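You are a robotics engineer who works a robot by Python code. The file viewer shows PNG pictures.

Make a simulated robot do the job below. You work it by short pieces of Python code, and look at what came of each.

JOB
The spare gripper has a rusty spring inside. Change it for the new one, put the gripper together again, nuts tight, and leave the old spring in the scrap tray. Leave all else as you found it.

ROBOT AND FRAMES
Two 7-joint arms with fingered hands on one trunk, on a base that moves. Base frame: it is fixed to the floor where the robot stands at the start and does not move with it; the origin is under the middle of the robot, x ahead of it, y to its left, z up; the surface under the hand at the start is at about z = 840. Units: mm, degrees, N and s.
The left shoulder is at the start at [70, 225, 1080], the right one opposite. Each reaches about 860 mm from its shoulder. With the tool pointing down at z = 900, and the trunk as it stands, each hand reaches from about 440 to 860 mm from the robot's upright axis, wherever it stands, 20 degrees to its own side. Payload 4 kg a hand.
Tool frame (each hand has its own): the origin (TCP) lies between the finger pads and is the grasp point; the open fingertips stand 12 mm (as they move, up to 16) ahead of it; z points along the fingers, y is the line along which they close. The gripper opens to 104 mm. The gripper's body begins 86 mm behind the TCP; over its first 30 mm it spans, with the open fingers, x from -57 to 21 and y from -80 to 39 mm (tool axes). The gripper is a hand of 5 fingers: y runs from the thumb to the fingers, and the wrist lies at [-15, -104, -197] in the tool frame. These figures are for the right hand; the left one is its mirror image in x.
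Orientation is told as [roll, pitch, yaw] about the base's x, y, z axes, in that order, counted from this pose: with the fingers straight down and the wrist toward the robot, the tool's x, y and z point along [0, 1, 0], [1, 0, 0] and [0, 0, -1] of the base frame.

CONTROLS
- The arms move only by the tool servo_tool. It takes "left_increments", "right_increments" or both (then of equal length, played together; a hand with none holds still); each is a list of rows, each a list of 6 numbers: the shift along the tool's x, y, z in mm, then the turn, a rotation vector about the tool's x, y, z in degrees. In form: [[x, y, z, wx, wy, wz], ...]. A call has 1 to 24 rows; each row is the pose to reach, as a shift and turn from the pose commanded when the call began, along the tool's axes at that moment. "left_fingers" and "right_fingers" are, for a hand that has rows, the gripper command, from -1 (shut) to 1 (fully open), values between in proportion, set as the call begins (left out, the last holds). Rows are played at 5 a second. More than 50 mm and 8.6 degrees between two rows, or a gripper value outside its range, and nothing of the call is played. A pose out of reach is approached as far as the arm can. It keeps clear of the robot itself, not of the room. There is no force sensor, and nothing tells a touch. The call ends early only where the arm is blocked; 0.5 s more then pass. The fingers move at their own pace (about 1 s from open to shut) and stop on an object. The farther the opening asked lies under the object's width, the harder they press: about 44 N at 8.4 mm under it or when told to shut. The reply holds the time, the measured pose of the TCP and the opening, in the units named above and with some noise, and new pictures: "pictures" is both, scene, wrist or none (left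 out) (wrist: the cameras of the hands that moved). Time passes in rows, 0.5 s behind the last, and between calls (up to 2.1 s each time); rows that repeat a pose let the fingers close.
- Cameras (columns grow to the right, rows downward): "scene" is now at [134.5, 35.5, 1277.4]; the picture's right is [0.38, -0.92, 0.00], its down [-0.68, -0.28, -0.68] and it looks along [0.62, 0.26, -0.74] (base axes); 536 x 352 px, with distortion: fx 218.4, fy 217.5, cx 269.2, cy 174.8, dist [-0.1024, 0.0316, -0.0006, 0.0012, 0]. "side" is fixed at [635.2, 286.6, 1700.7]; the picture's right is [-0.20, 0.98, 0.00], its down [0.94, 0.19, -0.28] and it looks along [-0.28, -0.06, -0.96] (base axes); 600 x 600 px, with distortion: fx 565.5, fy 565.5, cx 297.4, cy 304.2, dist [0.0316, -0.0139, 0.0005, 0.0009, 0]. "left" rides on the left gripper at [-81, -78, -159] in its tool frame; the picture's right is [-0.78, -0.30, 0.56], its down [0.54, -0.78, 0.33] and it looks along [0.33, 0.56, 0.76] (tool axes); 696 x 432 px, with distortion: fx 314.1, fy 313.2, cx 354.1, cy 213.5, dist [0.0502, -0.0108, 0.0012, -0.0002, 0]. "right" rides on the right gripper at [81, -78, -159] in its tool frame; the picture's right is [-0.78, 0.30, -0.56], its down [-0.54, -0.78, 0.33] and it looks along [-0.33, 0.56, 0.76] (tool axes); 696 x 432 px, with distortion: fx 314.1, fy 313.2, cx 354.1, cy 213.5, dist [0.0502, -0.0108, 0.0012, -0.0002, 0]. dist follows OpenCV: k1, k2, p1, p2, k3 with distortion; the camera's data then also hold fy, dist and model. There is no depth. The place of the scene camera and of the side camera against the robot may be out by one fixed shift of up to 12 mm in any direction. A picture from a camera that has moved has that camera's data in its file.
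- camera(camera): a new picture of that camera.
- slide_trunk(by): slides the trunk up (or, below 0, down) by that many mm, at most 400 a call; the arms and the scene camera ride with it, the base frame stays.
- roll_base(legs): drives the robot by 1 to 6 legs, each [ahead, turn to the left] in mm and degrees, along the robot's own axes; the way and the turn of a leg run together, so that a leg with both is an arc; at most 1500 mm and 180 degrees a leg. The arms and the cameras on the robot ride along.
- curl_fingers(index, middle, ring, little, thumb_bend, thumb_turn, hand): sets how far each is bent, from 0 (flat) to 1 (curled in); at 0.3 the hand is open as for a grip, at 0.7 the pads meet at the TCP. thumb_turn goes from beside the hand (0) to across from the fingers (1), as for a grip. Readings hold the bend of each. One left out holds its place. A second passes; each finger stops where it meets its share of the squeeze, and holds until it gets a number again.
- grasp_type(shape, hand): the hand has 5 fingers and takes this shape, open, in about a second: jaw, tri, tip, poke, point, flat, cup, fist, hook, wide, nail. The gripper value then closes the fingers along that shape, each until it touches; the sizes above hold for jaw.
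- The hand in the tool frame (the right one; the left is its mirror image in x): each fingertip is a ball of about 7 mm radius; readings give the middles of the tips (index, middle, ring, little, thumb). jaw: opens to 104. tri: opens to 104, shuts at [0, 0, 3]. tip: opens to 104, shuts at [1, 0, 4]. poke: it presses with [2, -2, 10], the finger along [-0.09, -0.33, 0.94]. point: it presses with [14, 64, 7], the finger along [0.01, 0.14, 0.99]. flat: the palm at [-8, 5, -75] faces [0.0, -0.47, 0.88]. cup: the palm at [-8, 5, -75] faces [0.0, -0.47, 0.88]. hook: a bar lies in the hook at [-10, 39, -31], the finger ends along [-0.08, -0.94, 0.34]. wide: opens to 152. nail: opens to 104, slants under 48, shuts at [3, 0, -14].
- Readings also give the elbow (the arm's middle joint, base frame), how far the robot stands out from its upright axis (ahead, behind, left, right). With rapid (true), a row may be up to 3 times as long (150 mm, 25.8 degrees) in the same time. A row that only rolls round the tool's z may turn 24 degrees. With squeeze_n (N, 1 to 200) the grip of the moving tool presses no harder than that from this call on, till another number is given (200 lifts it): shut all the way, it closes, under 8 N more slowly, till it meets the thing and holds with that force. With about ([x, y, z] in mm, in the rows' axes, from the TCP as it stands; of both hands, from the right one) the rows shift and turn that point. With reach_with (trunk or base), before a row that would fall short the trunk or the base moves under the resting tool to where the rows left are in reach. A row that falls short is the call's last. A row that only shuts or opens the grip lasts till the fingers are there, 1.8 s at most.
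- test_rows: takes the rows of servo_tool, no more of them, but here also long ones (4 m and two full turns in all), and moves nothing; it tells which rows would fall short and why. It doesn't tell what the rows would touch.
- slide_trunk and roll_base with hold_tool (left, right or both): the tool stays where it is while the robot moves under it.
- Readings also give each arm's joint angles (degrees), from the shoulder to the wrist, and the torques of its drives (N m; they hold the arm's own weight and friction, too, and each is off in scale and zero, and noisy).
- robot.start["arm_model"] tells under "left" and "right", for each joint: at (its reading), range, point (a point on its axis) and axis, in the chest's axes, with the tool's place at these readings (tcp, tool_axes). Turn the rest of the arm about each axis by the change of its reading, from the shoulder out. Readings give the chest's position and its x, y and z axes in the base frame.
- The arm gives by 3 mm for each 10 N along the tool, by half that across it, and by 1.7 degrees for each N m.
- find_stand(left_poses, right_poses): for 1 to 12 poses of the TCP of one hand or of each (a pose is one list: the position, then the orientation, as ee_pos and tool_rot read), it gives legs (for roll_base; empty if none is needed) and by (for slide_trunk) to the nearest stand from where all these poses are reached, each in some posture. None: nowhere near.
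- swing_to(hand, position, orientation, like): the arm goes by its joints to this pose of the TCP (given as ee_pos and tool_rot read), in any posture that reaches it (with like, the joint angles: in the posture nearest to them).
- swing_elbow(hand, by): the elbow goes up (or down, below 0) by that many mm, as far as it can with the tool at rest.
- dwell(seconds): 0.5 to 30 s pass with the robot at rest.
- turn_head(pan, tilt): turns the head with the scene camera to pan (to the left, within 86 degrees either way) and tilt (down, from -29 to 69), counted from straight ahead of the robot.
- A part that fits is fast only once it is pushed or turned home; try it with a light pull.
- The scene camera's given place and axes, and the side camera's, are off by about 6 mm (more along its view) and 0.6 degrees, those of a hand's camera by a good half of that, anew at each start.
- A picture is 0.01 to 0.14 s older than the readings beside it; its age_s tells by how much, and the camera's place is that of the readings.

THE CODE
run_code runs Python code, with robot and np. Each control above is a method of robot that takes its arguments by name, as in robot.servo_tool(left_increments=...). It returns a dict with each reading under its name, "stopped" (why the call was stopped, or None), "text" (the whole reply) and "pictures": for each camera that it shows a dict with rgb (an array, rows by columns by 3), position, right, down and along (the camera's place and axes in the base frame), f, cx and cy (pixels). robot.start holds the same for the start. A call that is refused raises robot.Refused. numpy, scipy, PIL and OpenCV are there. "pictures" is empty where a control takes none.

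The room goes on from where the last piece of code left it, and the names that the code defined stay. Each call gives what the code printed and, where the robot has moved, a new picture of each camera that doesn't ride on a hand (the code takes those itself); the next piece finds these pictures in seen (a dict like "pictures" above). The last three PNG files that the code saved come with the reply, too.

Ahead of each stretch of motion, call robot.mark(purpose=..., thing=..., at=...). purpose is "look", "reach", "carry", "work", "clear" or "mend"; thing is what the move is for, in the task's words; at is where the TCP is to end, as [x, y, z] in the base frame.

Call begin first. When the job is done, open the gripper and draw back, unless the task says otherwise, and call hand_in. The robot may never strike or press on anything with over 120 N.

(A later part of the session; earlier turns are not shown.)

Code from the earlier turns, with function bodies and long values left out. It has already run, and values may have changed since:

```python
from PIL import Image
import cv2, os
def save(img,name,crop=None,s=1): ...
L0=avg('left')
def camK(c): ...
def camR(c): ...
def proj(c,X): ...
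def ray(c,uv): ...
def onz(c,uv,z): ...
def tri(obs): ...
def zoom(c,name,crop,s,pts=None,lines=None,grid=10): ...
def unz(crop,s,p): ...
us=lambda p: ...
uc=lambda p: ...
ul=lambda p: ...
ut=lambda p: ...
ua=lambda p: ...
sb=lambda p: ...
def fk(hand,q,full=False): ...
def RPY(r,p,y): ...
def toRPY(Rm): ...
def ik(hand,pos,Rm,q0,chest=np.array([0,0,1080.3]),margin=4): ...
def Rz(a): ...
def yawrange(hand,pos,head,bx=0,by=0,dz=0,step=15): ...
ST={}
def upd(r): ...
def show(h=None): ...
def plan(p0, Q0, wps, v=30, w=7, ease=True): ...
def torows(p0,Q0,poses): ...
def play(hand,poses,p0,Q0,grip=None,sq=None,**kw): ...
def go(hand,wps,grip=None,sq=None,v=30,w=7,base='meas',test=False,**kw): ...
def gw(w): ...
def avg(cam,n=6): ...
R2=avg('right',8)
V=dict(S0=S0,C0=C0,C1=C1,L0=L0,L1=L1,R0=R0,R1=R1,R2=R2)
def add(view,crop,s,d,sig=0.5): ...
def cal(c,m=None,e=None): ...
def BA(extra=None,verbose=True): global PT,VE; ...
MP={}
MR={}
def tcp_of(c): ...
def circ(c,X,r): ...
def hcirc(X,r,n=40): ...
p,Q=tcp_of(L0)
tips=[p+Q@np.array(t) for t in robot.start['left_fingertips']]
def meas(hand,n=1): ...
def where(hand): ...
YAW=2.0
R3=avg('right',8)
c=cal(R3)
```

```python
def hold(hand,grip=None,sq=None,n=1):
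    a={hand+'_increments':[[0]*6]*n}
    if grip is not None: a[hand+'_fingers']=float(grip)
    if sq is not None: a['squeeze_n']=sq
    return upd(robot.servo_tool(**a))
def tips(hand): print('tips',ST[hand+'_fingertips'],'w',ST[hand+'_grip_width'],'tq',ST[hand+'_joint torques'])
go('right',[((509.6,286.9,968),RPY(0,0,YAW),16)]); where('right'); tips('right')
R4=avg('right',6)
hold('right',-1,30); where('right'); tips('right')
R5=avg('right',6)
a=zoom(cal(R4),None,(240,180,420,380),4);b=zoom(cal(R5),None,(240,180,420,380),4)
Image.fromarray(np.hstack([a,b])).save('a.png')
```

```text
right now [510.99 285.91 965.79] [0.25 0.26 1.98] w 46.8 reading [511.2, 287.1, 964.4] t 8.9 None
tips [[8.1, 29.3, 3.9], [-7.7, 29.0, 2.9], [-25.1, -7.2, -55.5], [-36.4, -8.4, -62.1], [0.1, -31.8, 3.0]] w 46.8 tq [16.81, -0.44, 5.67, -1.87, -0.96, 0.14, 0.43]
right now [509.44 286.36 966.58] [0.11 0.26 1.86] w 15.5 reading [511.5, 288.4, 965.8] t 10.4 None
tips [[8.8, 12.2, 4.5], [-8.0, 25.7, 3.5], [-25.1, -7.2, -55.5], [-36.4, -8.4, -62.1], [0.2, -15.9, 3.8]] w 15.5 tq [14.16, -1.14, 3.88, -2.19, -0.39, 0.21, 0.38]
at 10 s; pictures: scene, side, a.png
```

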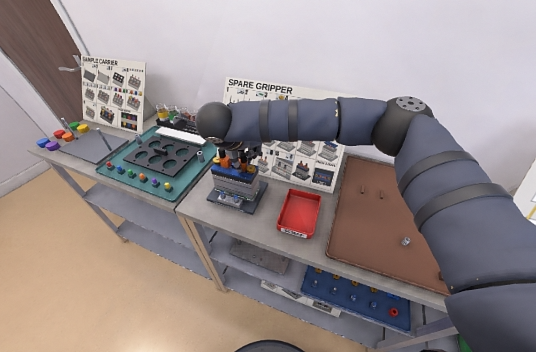

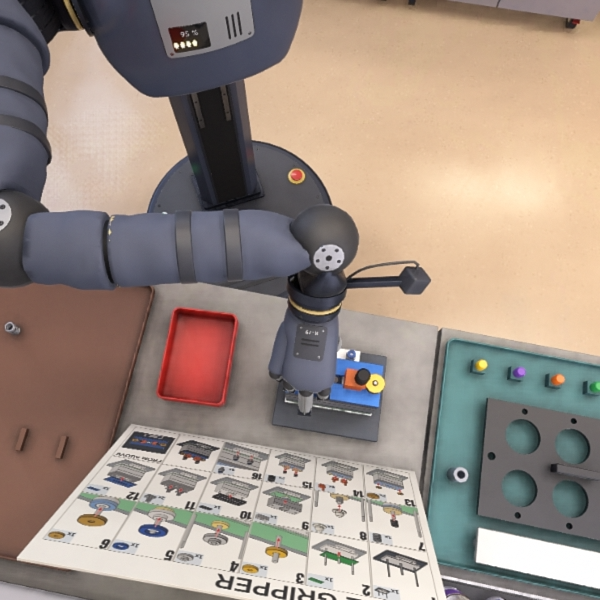

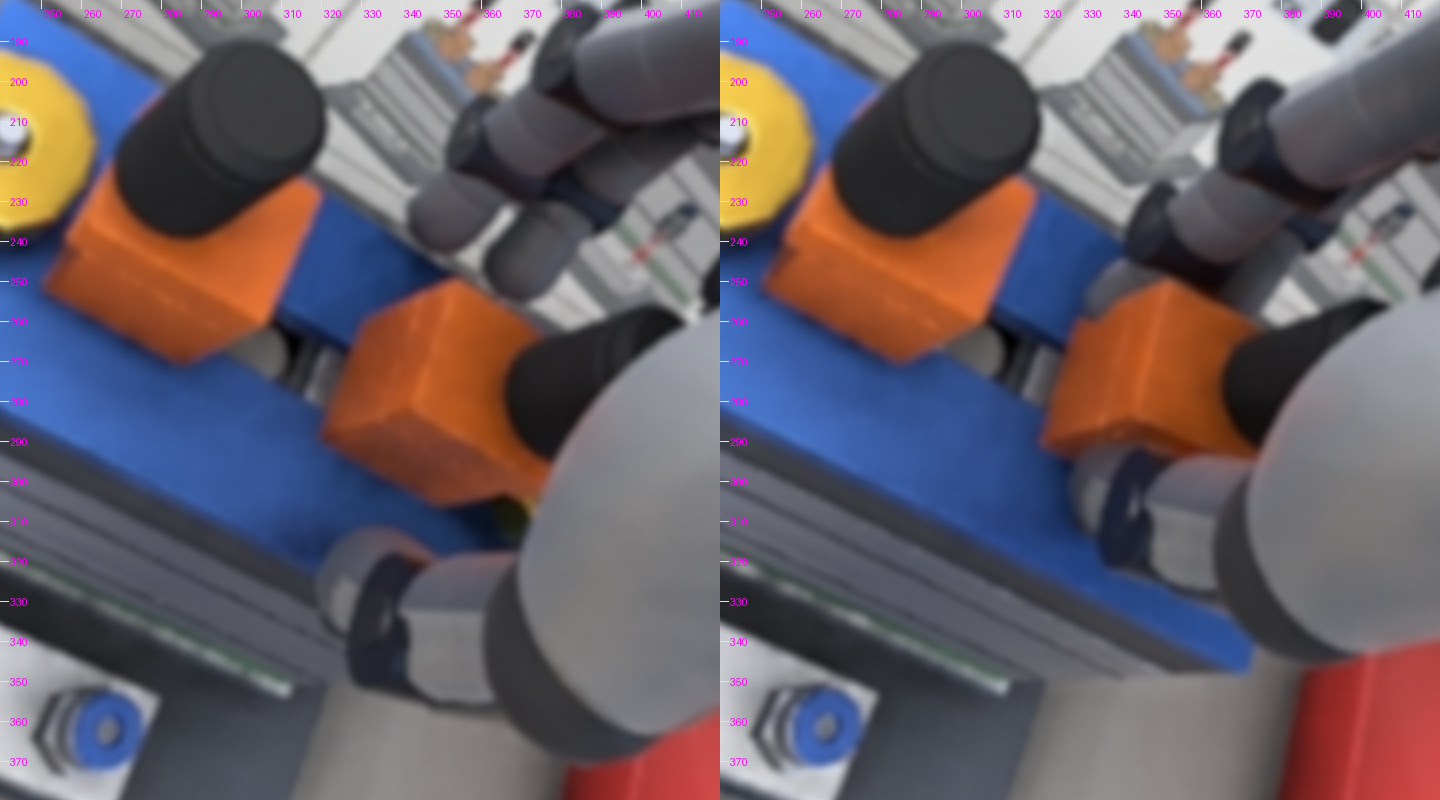

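```python
r=robot.test_rows(right_increments=[[0,0,0,0,0,0]]); print(r['text'], r.keys())
print(ST['right_bend'])
where('right')
R5b=avg('right',8);S5=avg('side',8);C5=avg('scene',8)
p,Q=tcp_of(R5b);c=cal(R5b);tp=[p+Q@np.array(t) for t in ST['right_fingertips']]
zoom(c,'a.png',(290,160,470,360),6,pts=tp,lines=[circ(c,t,7) for t in tp])
zoom(C5,'b.png',(190,110,290,220),9)
zoom(S5,'c.png',(260,330,400,450),8)
```

```text
every row is in reach
right fingertips at the last pose, as now bent (base frame): [[522.0, 298.0, 961.0], [536.0, 281.0, 962.0], [505.0, 263.0, 1021.0], [504.0, 252.0, 1028.0], [496.0, 288.0, 962.0]] dict_keys(['stopped', 'text', 'every row is in reach', 'right fingertips at the last pose, as now bent (base frame)', 'pictures'])
[0.65, 0.55, 0.95, 0.96, 0.66, 1.0]
right now [509.44 286.36 966.58] [0.11 0.26 1.86] w 15.5 reading [511.5, 288.4, 965.8] t 10.4 None
at 10 s; pictures: scene, side, a.png, b.png, c.png
```

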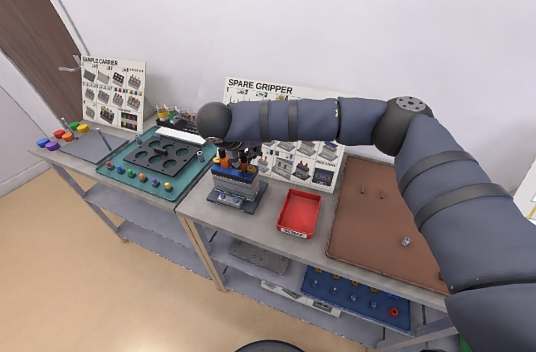

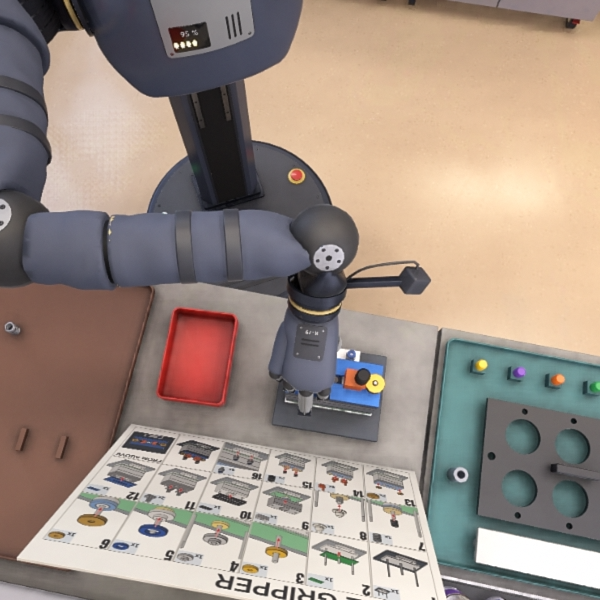

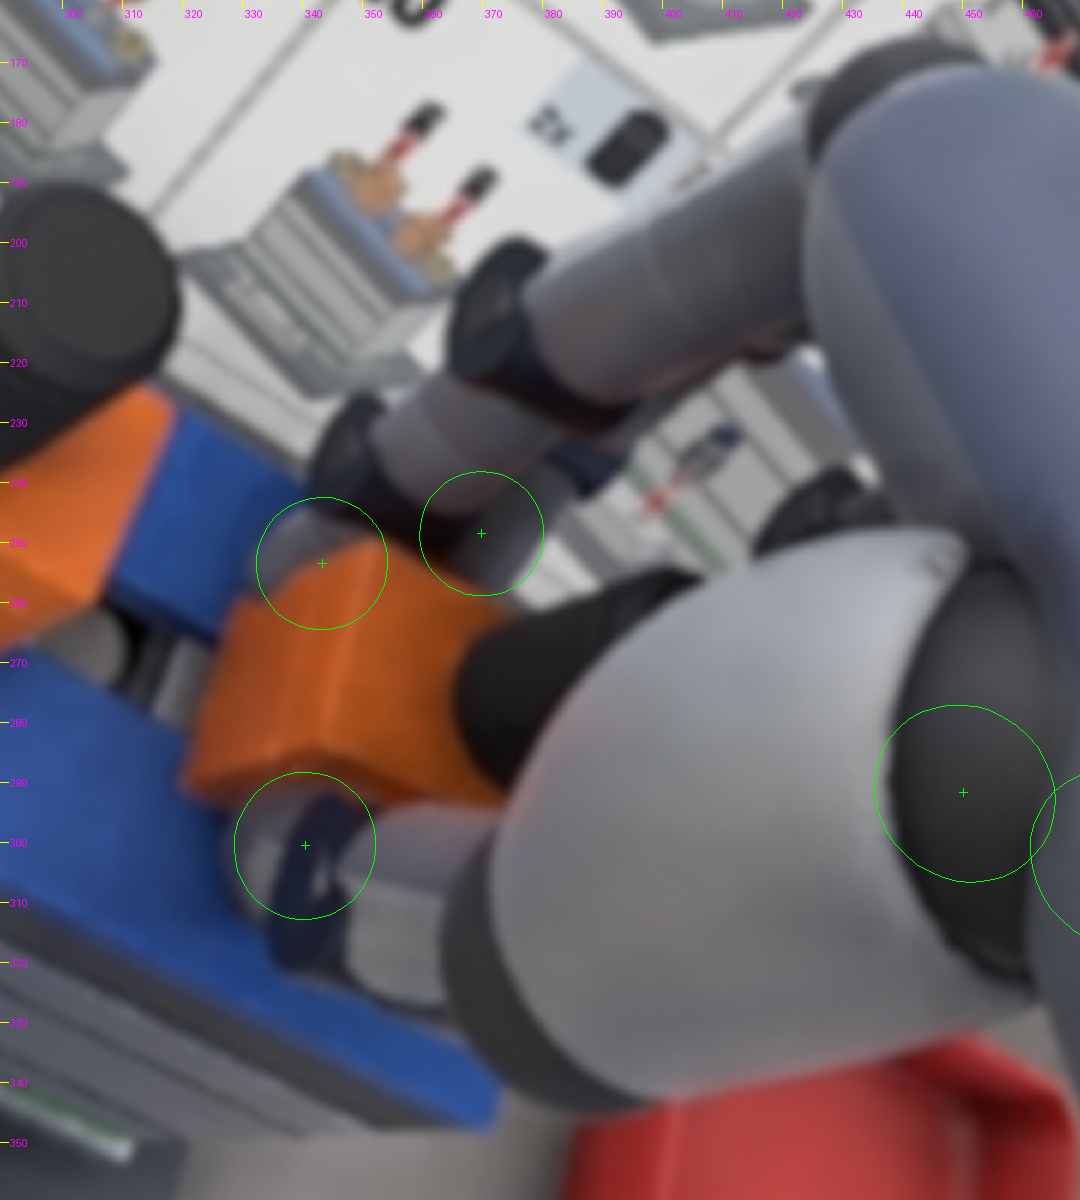

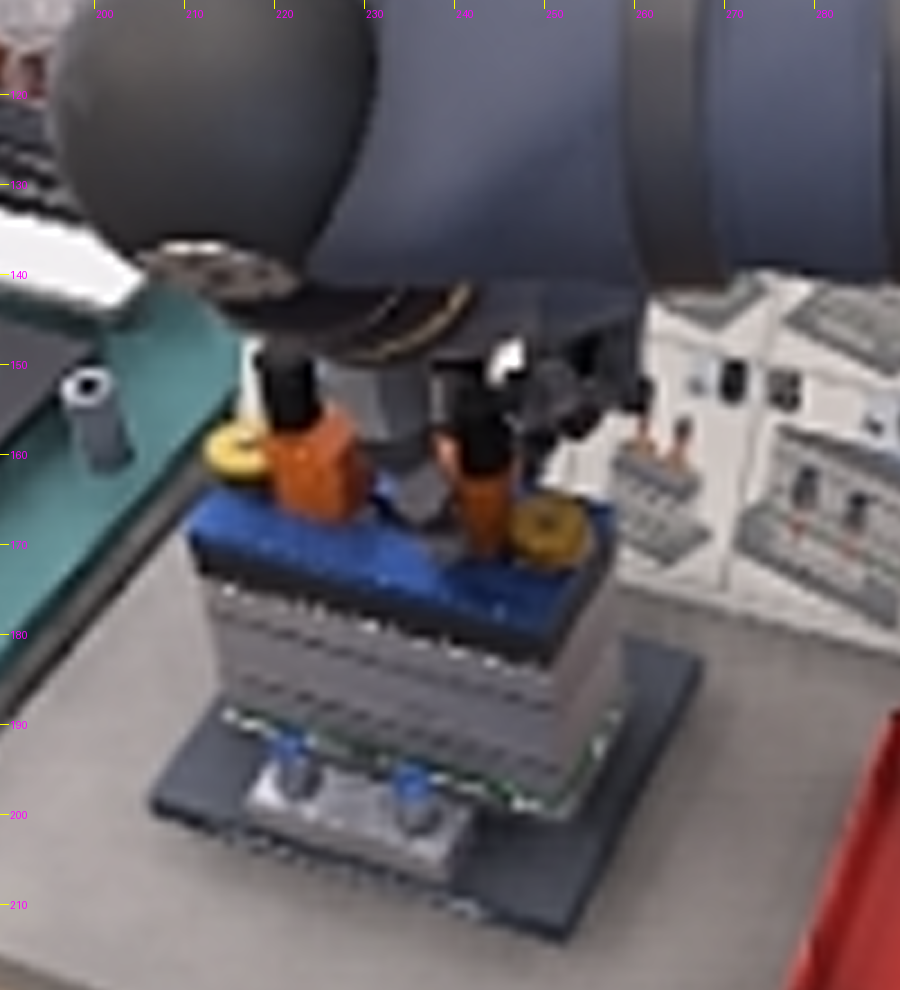

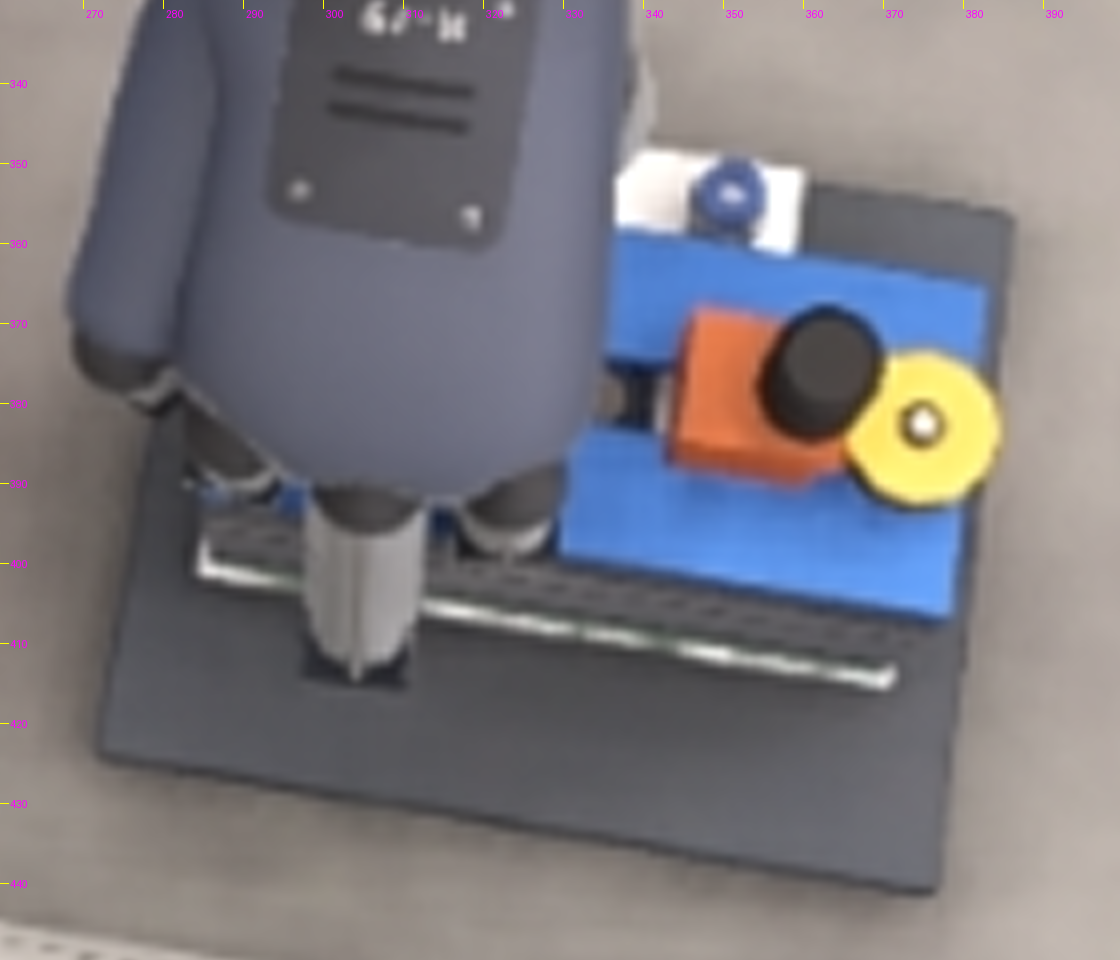

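```python
r=upd(robot.curl_fingers(middle=0.8,hand='right')); print(r['right_bend']); tips('right'); where('right')
R6=avg('right',6)
p,Q=tcp_of(R6);c=cal(R6);tp=[p+Q@np.array(t) for t in ST['right_fingertips']]
zoom(c,'a.png',(290,160,470,360),6,pts=tp,lines=[circ(c,t,7) for t in tp])
```

```text
[0.64, 0.67, 0.97, 0.98, 0.67, 1.0]
tips [[7.0, 12.9, 5.0], [-11.8, 14.9, -0.2], [-25.1, -7.1, -57.6], [-35.7, -7.8, -65.1], [-0.6, -10.7, 1.8]] w 10.3 tq [15.39, 0.89, 4.4, -2.36, -0.94, 0.42, 0.44]
right now [508.92 287.48 966.71] [0.28 0.14 1.97] w 10.3 reading [508.0, 288.1, 964.9] t 11.5 None
at 12 s; pictures: scene, side, a.png
```

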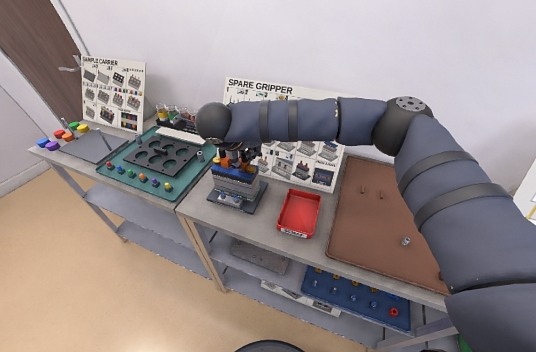

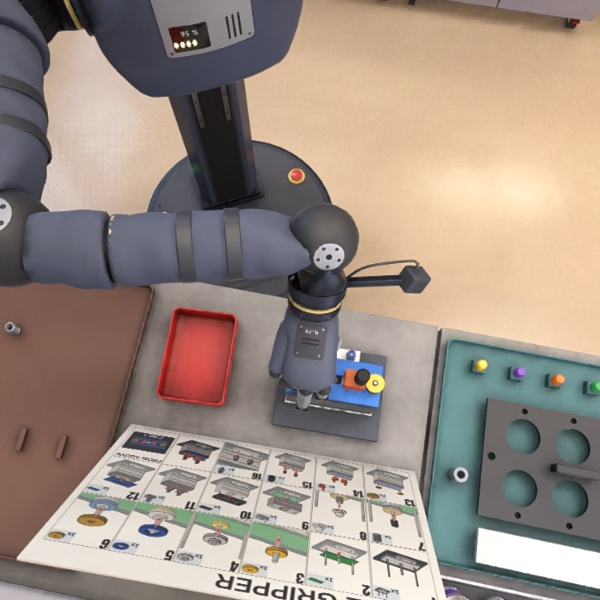

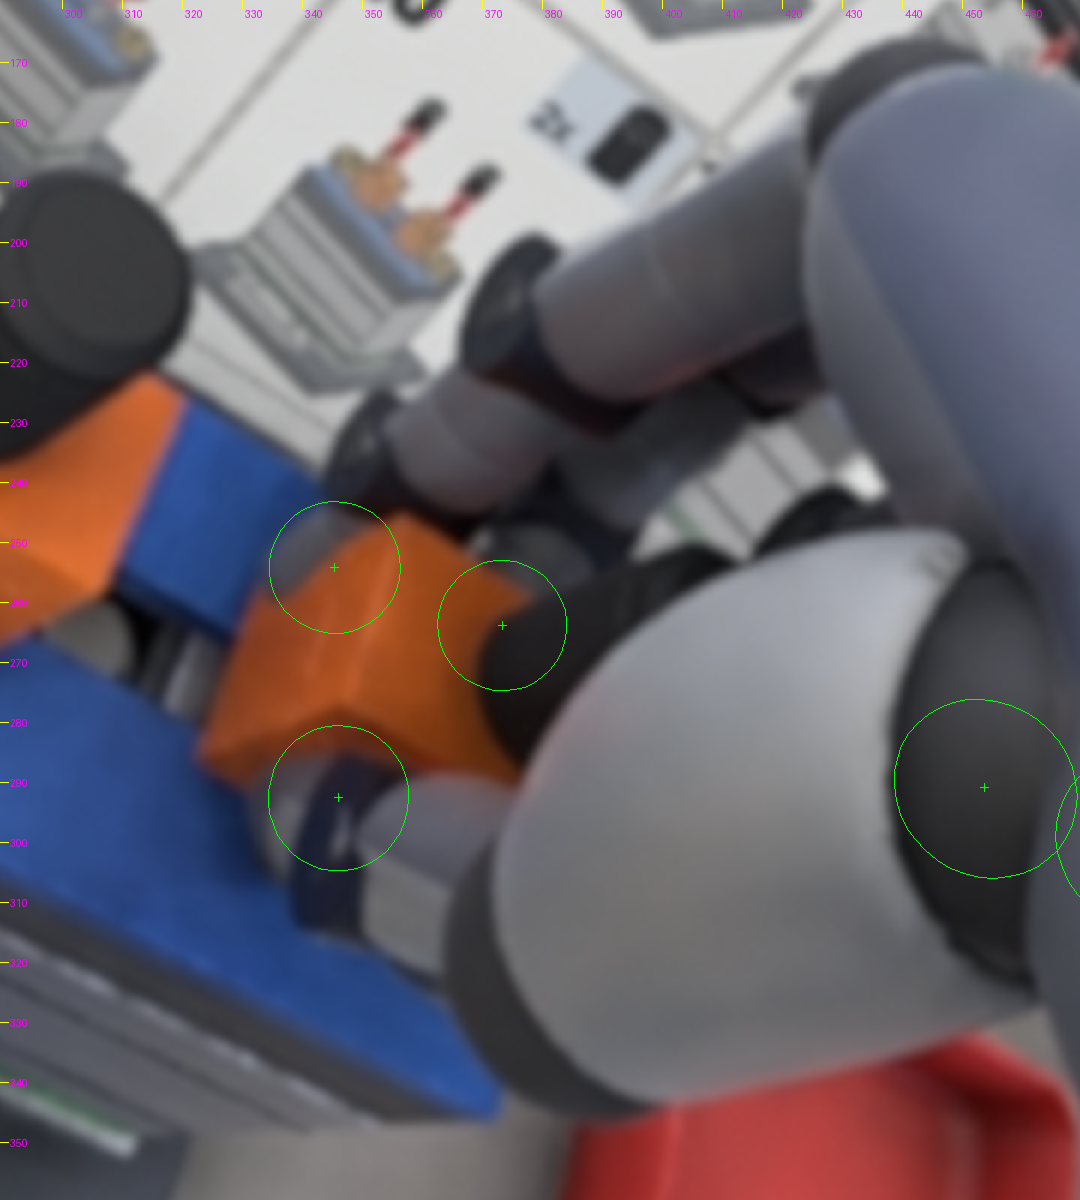

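```python
hold('right',-1,12,n=2); print(ST['right_bend']); tips('right'); where('right')
R7=avg('right',6)
p,Q=tcp_of(R7);c=cal(R7);tp=[p+Q@np.array(t) for t in ST['right_fingertips']]
zoom(c,'a.png',(220,160,470,380),5,pts=np.vstack([tp,list(PT.values())]),lines=[circ(c,t,7) for t in tp])
```

```text
[0.65, 0.65, 0.99, 1.0, 0.68, 1.0]
tips [[9.5, 11.7, 4.3], [-9.2, 16.4, 1.7], [-25.2, -6.9, -61.2], [-36.4, -6.6, -66.4], [-0.8, -12.3, 3.1]] w 10.2 tq [15.47, 0.8, 4.42, -2.94, -0.98, 0.35, 0.39]
right now [508.84 287.5  966.77] [0.22 0.16 1.88] w 10.2 reading [508.0, 288.0, 964.9] t 13.2 None
at 13 s; pictures: scene, side, a.png
```

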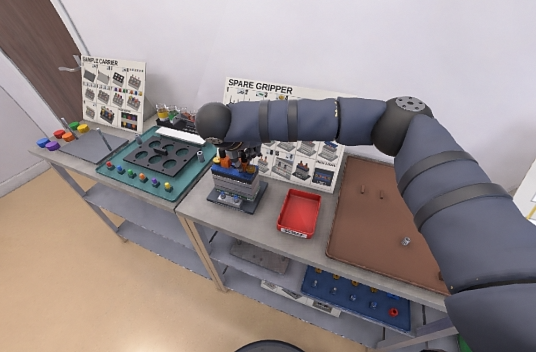

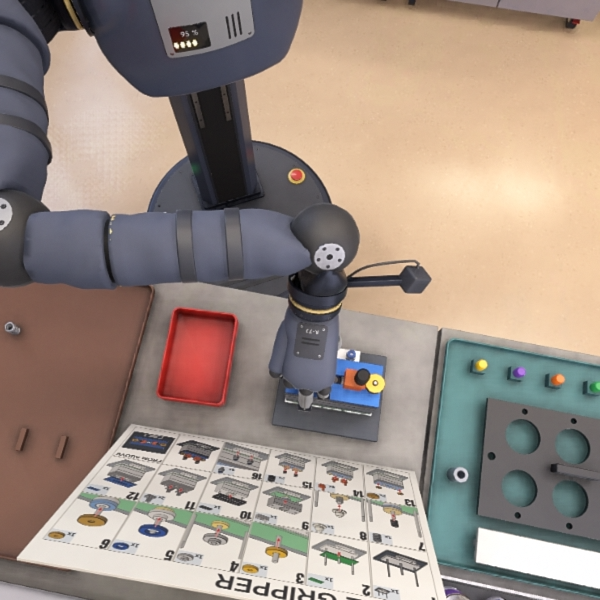

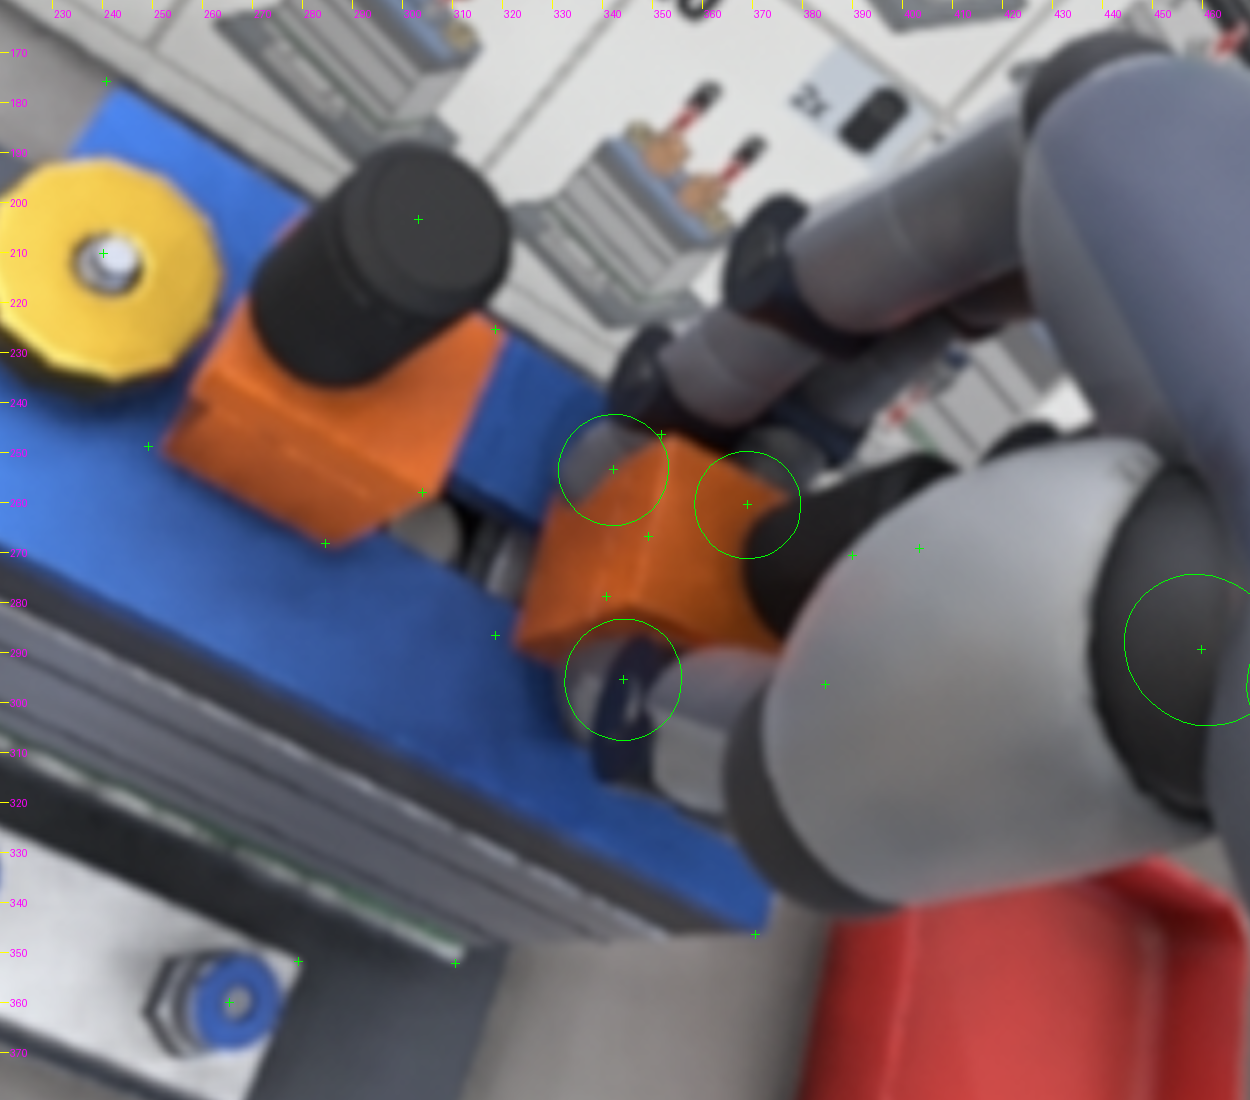

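```python
def rel(hand,d,n=1,grip=None,sq=None,rz=0,pic=None,pre=0):
    # shift d (base axes) and turn rz (about base z) from the commanded pose, in n rows
    p,Q=meas(hand)
    rows=[[0]*6]*pre+[[float(x) for x in np.r_[Q.T@(np.array(d,float)*i/n),Q.T@np.array([0,0,rz*i/n])]] for i in range(1,n+1)]
    a={hand+'_increments':rows}
    if grip is not None: a[hand+'_fingers']=float(grip)
    if sq is not None: a['squeeze_n']=sq
    if pic: a['pictures']=pic
    return upd(robot.servo_tool(**a))
def look(hand,name='a.png',crop=(220,160,470,380),s=5,pts=None,lines=None,tip=True):
    im=avg(hand,6);p,Q=tcp_of(im);c=cal(im);tp=[p+Q@np.array(t) for t in ST[hand+'_fingertips']]
    im['tips']=np.array(ST[hand+'_fingertips'])
    L=([circ(c,tp[i],7) for i in (0,1,4)] if tip else [])+(lines or [])
    zoom(c,name,crop,s,pts=pts,lines=L); return im
robot.mark(purpose='work',thing='right orange finger',at=[509,287,1000])
P_orR=meas('right')
r=rel('right',(0,0,7),n=3,pic='wrist'); c=r['pictures']['right'];c['cam']='right';print('same reply',tcp_of(c)[0],r['right_ee_pos'],r['right_tool_rot'],toRPY(tcp_of(c)[1]))
where('right');tips('right')
R8=look('right',pts=np.array(list(PT.values())))
```

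```text
same reply [508.72 287.58 970.76] [508.8, 289.1, 970.0] [0.1, 0.5, 2.2] [-0.05  0.37  1.97]
right now [508.72 287.58 970.76] [-0.05  0.37  1.97] w 10.4 reading [508.8, 289.1, 970.0] t 14.3 None
tips [[9.5, 11.7, 4.3], [-9.3, 15.0, 2.1], [-25.7, -5.1, -66.1], [-36.1, -4.7, -70.9], [-1.4, -12.1, 3.5]] w 10.4 tq [19.27, 0.03, 6.15, -3.06, -1.82, 0.4, 0.55]
at 14 s; pictures: scene, side, a.png
```

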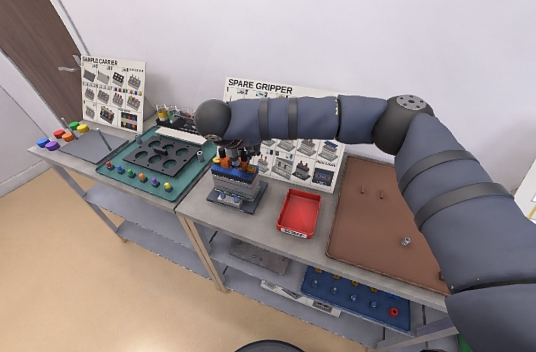

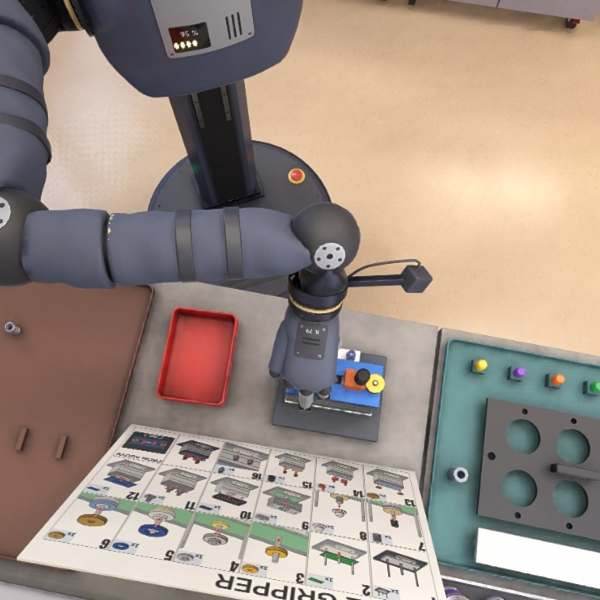

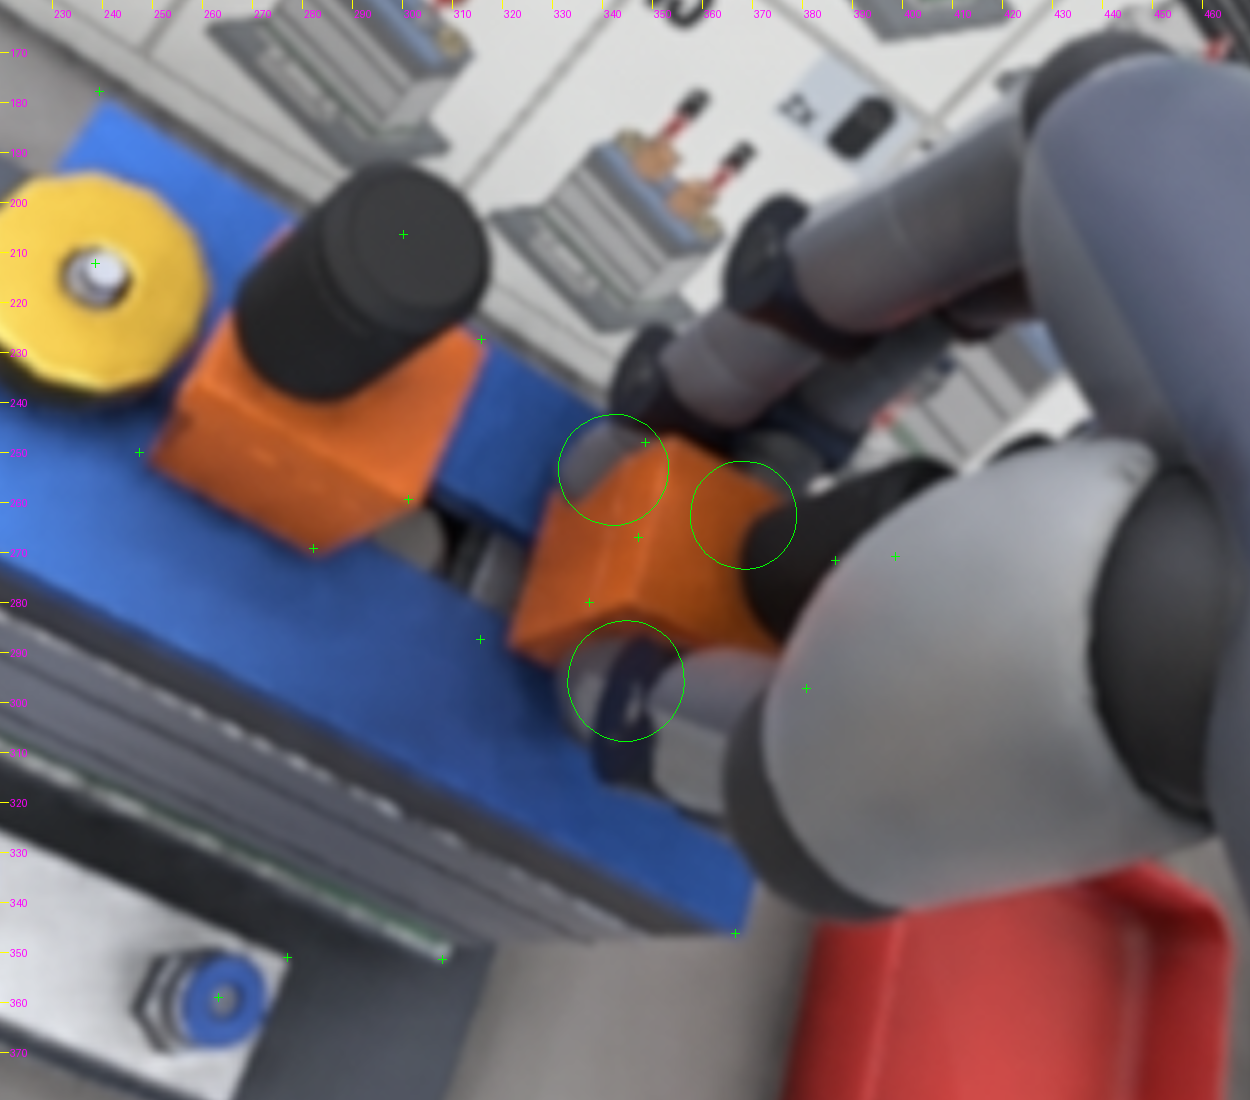

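```python
def gray(c): return cv2.cvtColor(c['rgb'],cv2.COLOR_RGB2GRAY)
def track(a,b,uv,init=None,win=15):
    uv=np.array(uv,np.float32).reshape(-1,1,2)
    ini=uv.copy() if init is None else np.array(init,np.float32).reshape(-1,1,2)
    q,st,err=cv2.calcOpticalFlowPyrLK(gray(a),gray(b),uv,ini,winSize=(win,win),maxLevel=1,flags=cv2.OPTFLOW_USE_INITIAL_FLOW,criteria=(3,50,0.001))
    return q.reshape(-1,2)
def camat(hand,p,Q):
    c=dict(robot.start['pictures'][hand]);c['cam']=hand;c['position']=np.array(p)+Q@MP[hand];c['right'],c['down'],c['along']=(Q@MR[hand]).T;return c
ks=['studL','fitL','fitR','blueBL','orL_inFb']
X=np.array([PT[k] for k in ks]); uv0=proj(cal(R4),X)
rd={'R4':[511.2,287.1,964.4],'R5':[511.5,288.4,965.8],'R6':[508.0,288.1,964.9],'R7':[508,288,964.9],'R8':[508.8,289.1,970]}
for n,im in dict(R5=R5,R6=R6,R7=R7,R8=R8).items():
    pr=proj(cal(im),X); q=track(R4,im,uv0,pr)
    pr2=proj(cal(camat('right',rd[n],tcp_of(im)[1])),X)-proj(cal(camat('right',rd['R4'],tcp_of(R4)[1])),X)+uv0
    print(n,'moved',(q-uv0).mean(0),'res cam',(q-pr).mean(0),'res reading',(q-pr2).mean(0))
```

```text
R5 moved [-0.16 -0.22] res cam [-1.64  1.26] res reading [-0.98 -2.22]
R6 moved [ 0.52 -1.46] res cam [-2.61 -0.43] res reading [-3.34  1.82]
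R7 moved [ 1.15 -1.23] res cam [-2.39 -0.12] res reading [-2.51  2.08]
R8 moved [-1.65 -0.5 ] res cam [-3.43 -0.03] res reading [-3.66 -0.32]
at 14 s; pictures: none, as the robot has not moved
```

```python
robot.mark(purpose='carry',thing='right orange finger',at=[560,-40,862])
rel('right',(0,0,45),n=6); where('right');tips('right')
R9=look('right',crop=(180,160,470,400),pts=np.array(list(PT.values())))
C9=avg('scene');zoom(C9,'b.png',(190,110,290,220),9)
```

```text
right now [ 509.42  287.36 1018.96] [0.18 0.27 1.86] w 10.4 reading [510.0, 288.6, 1019.3] t 15.9 None
tips [[9.6, 13.1, 5.0], [-8.1, 17.0, 3.1], [-25.7, -5.1, -66.1], [-36.1, -4.7, -70.9], [-3.0, -11.3, 3.3]] w 10.4 tq [17.22, -0.67, 5.85, -2.3, -0.95, 0.11, 0.41]
at 16 s; pictures: scene, side, a.png, b.png
```

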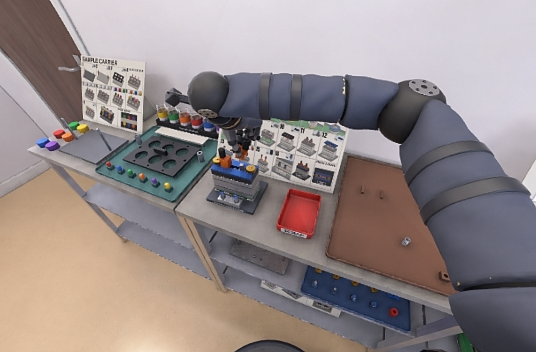

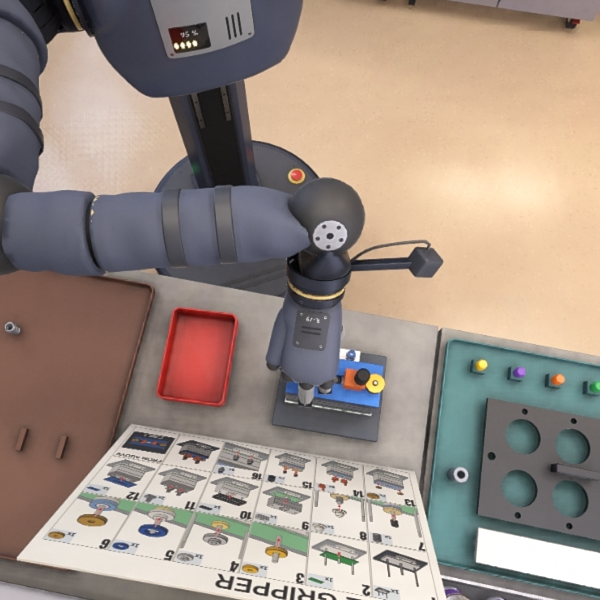

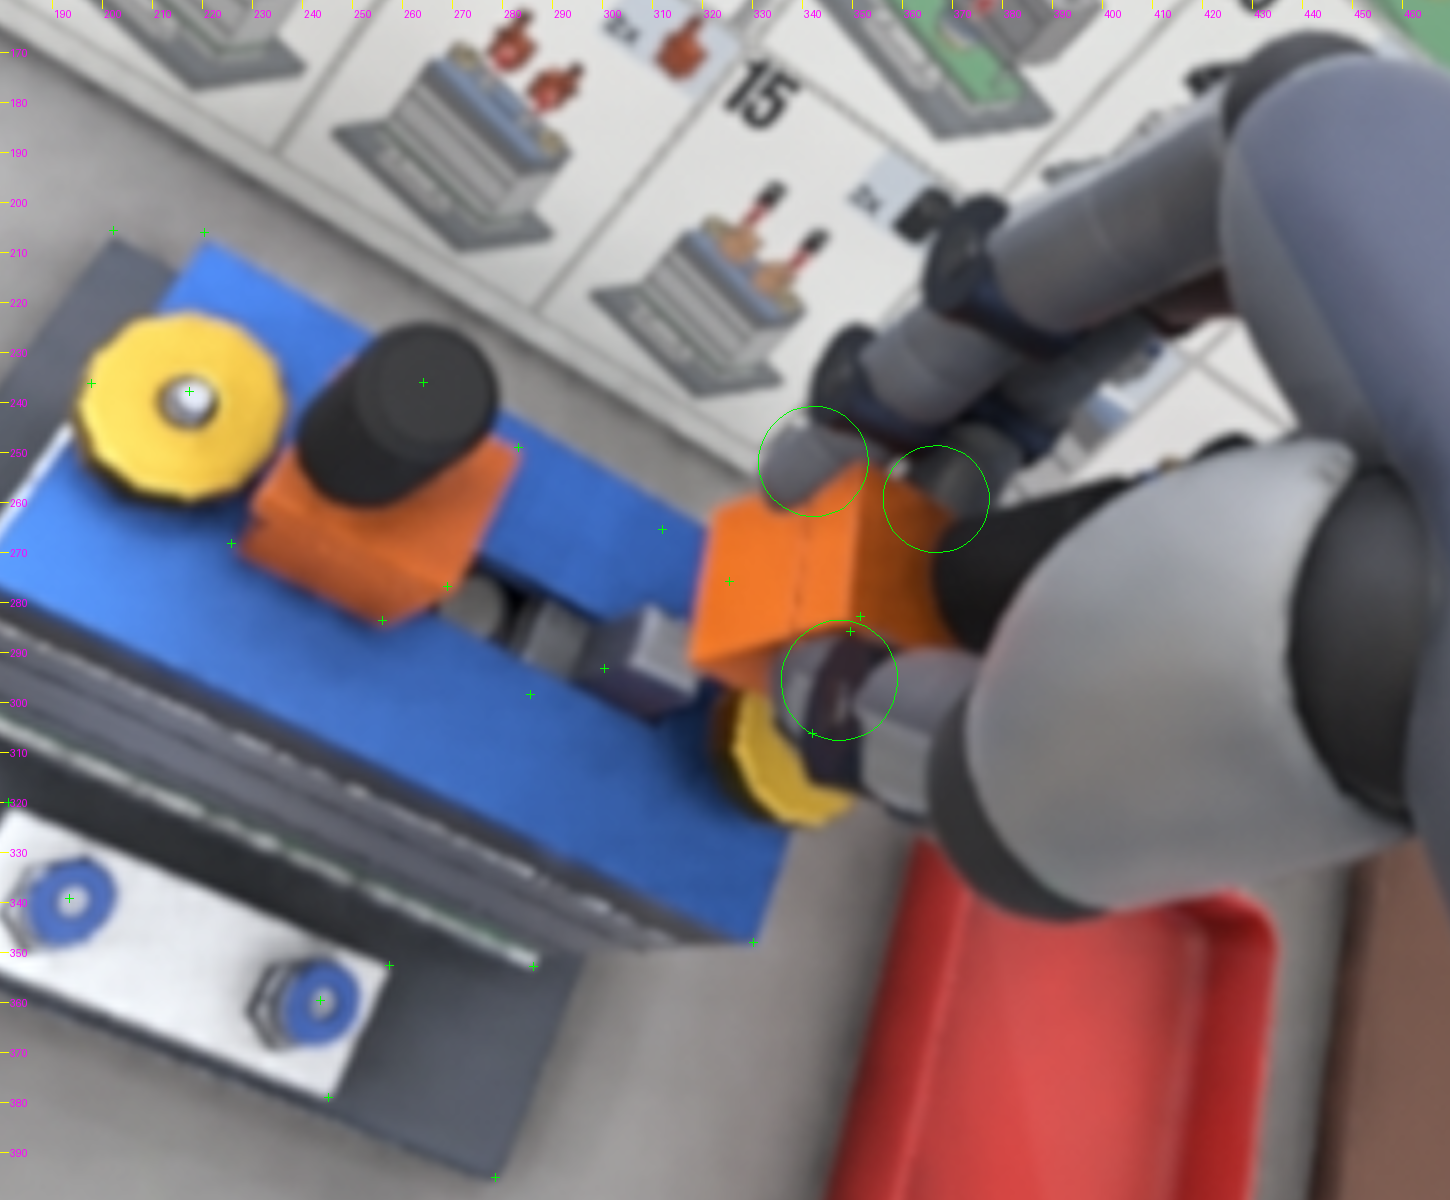

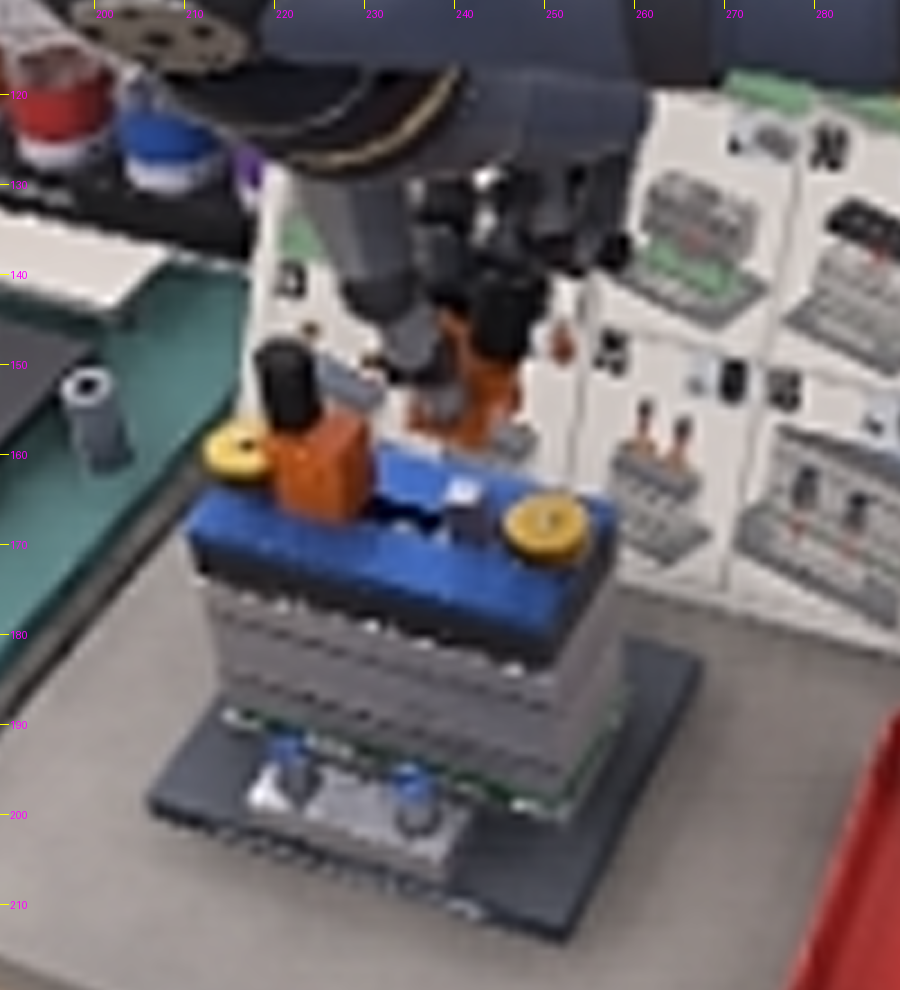

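```python
R9=avg('right',10);C9=avg('scene',12)
zoom(R9,'a.png',(295,230,415,330),12)
zoom(C9,'b.png',(225,130,265,175),24)
```

```text
at 16 s; pictures: a.png, b.png
```

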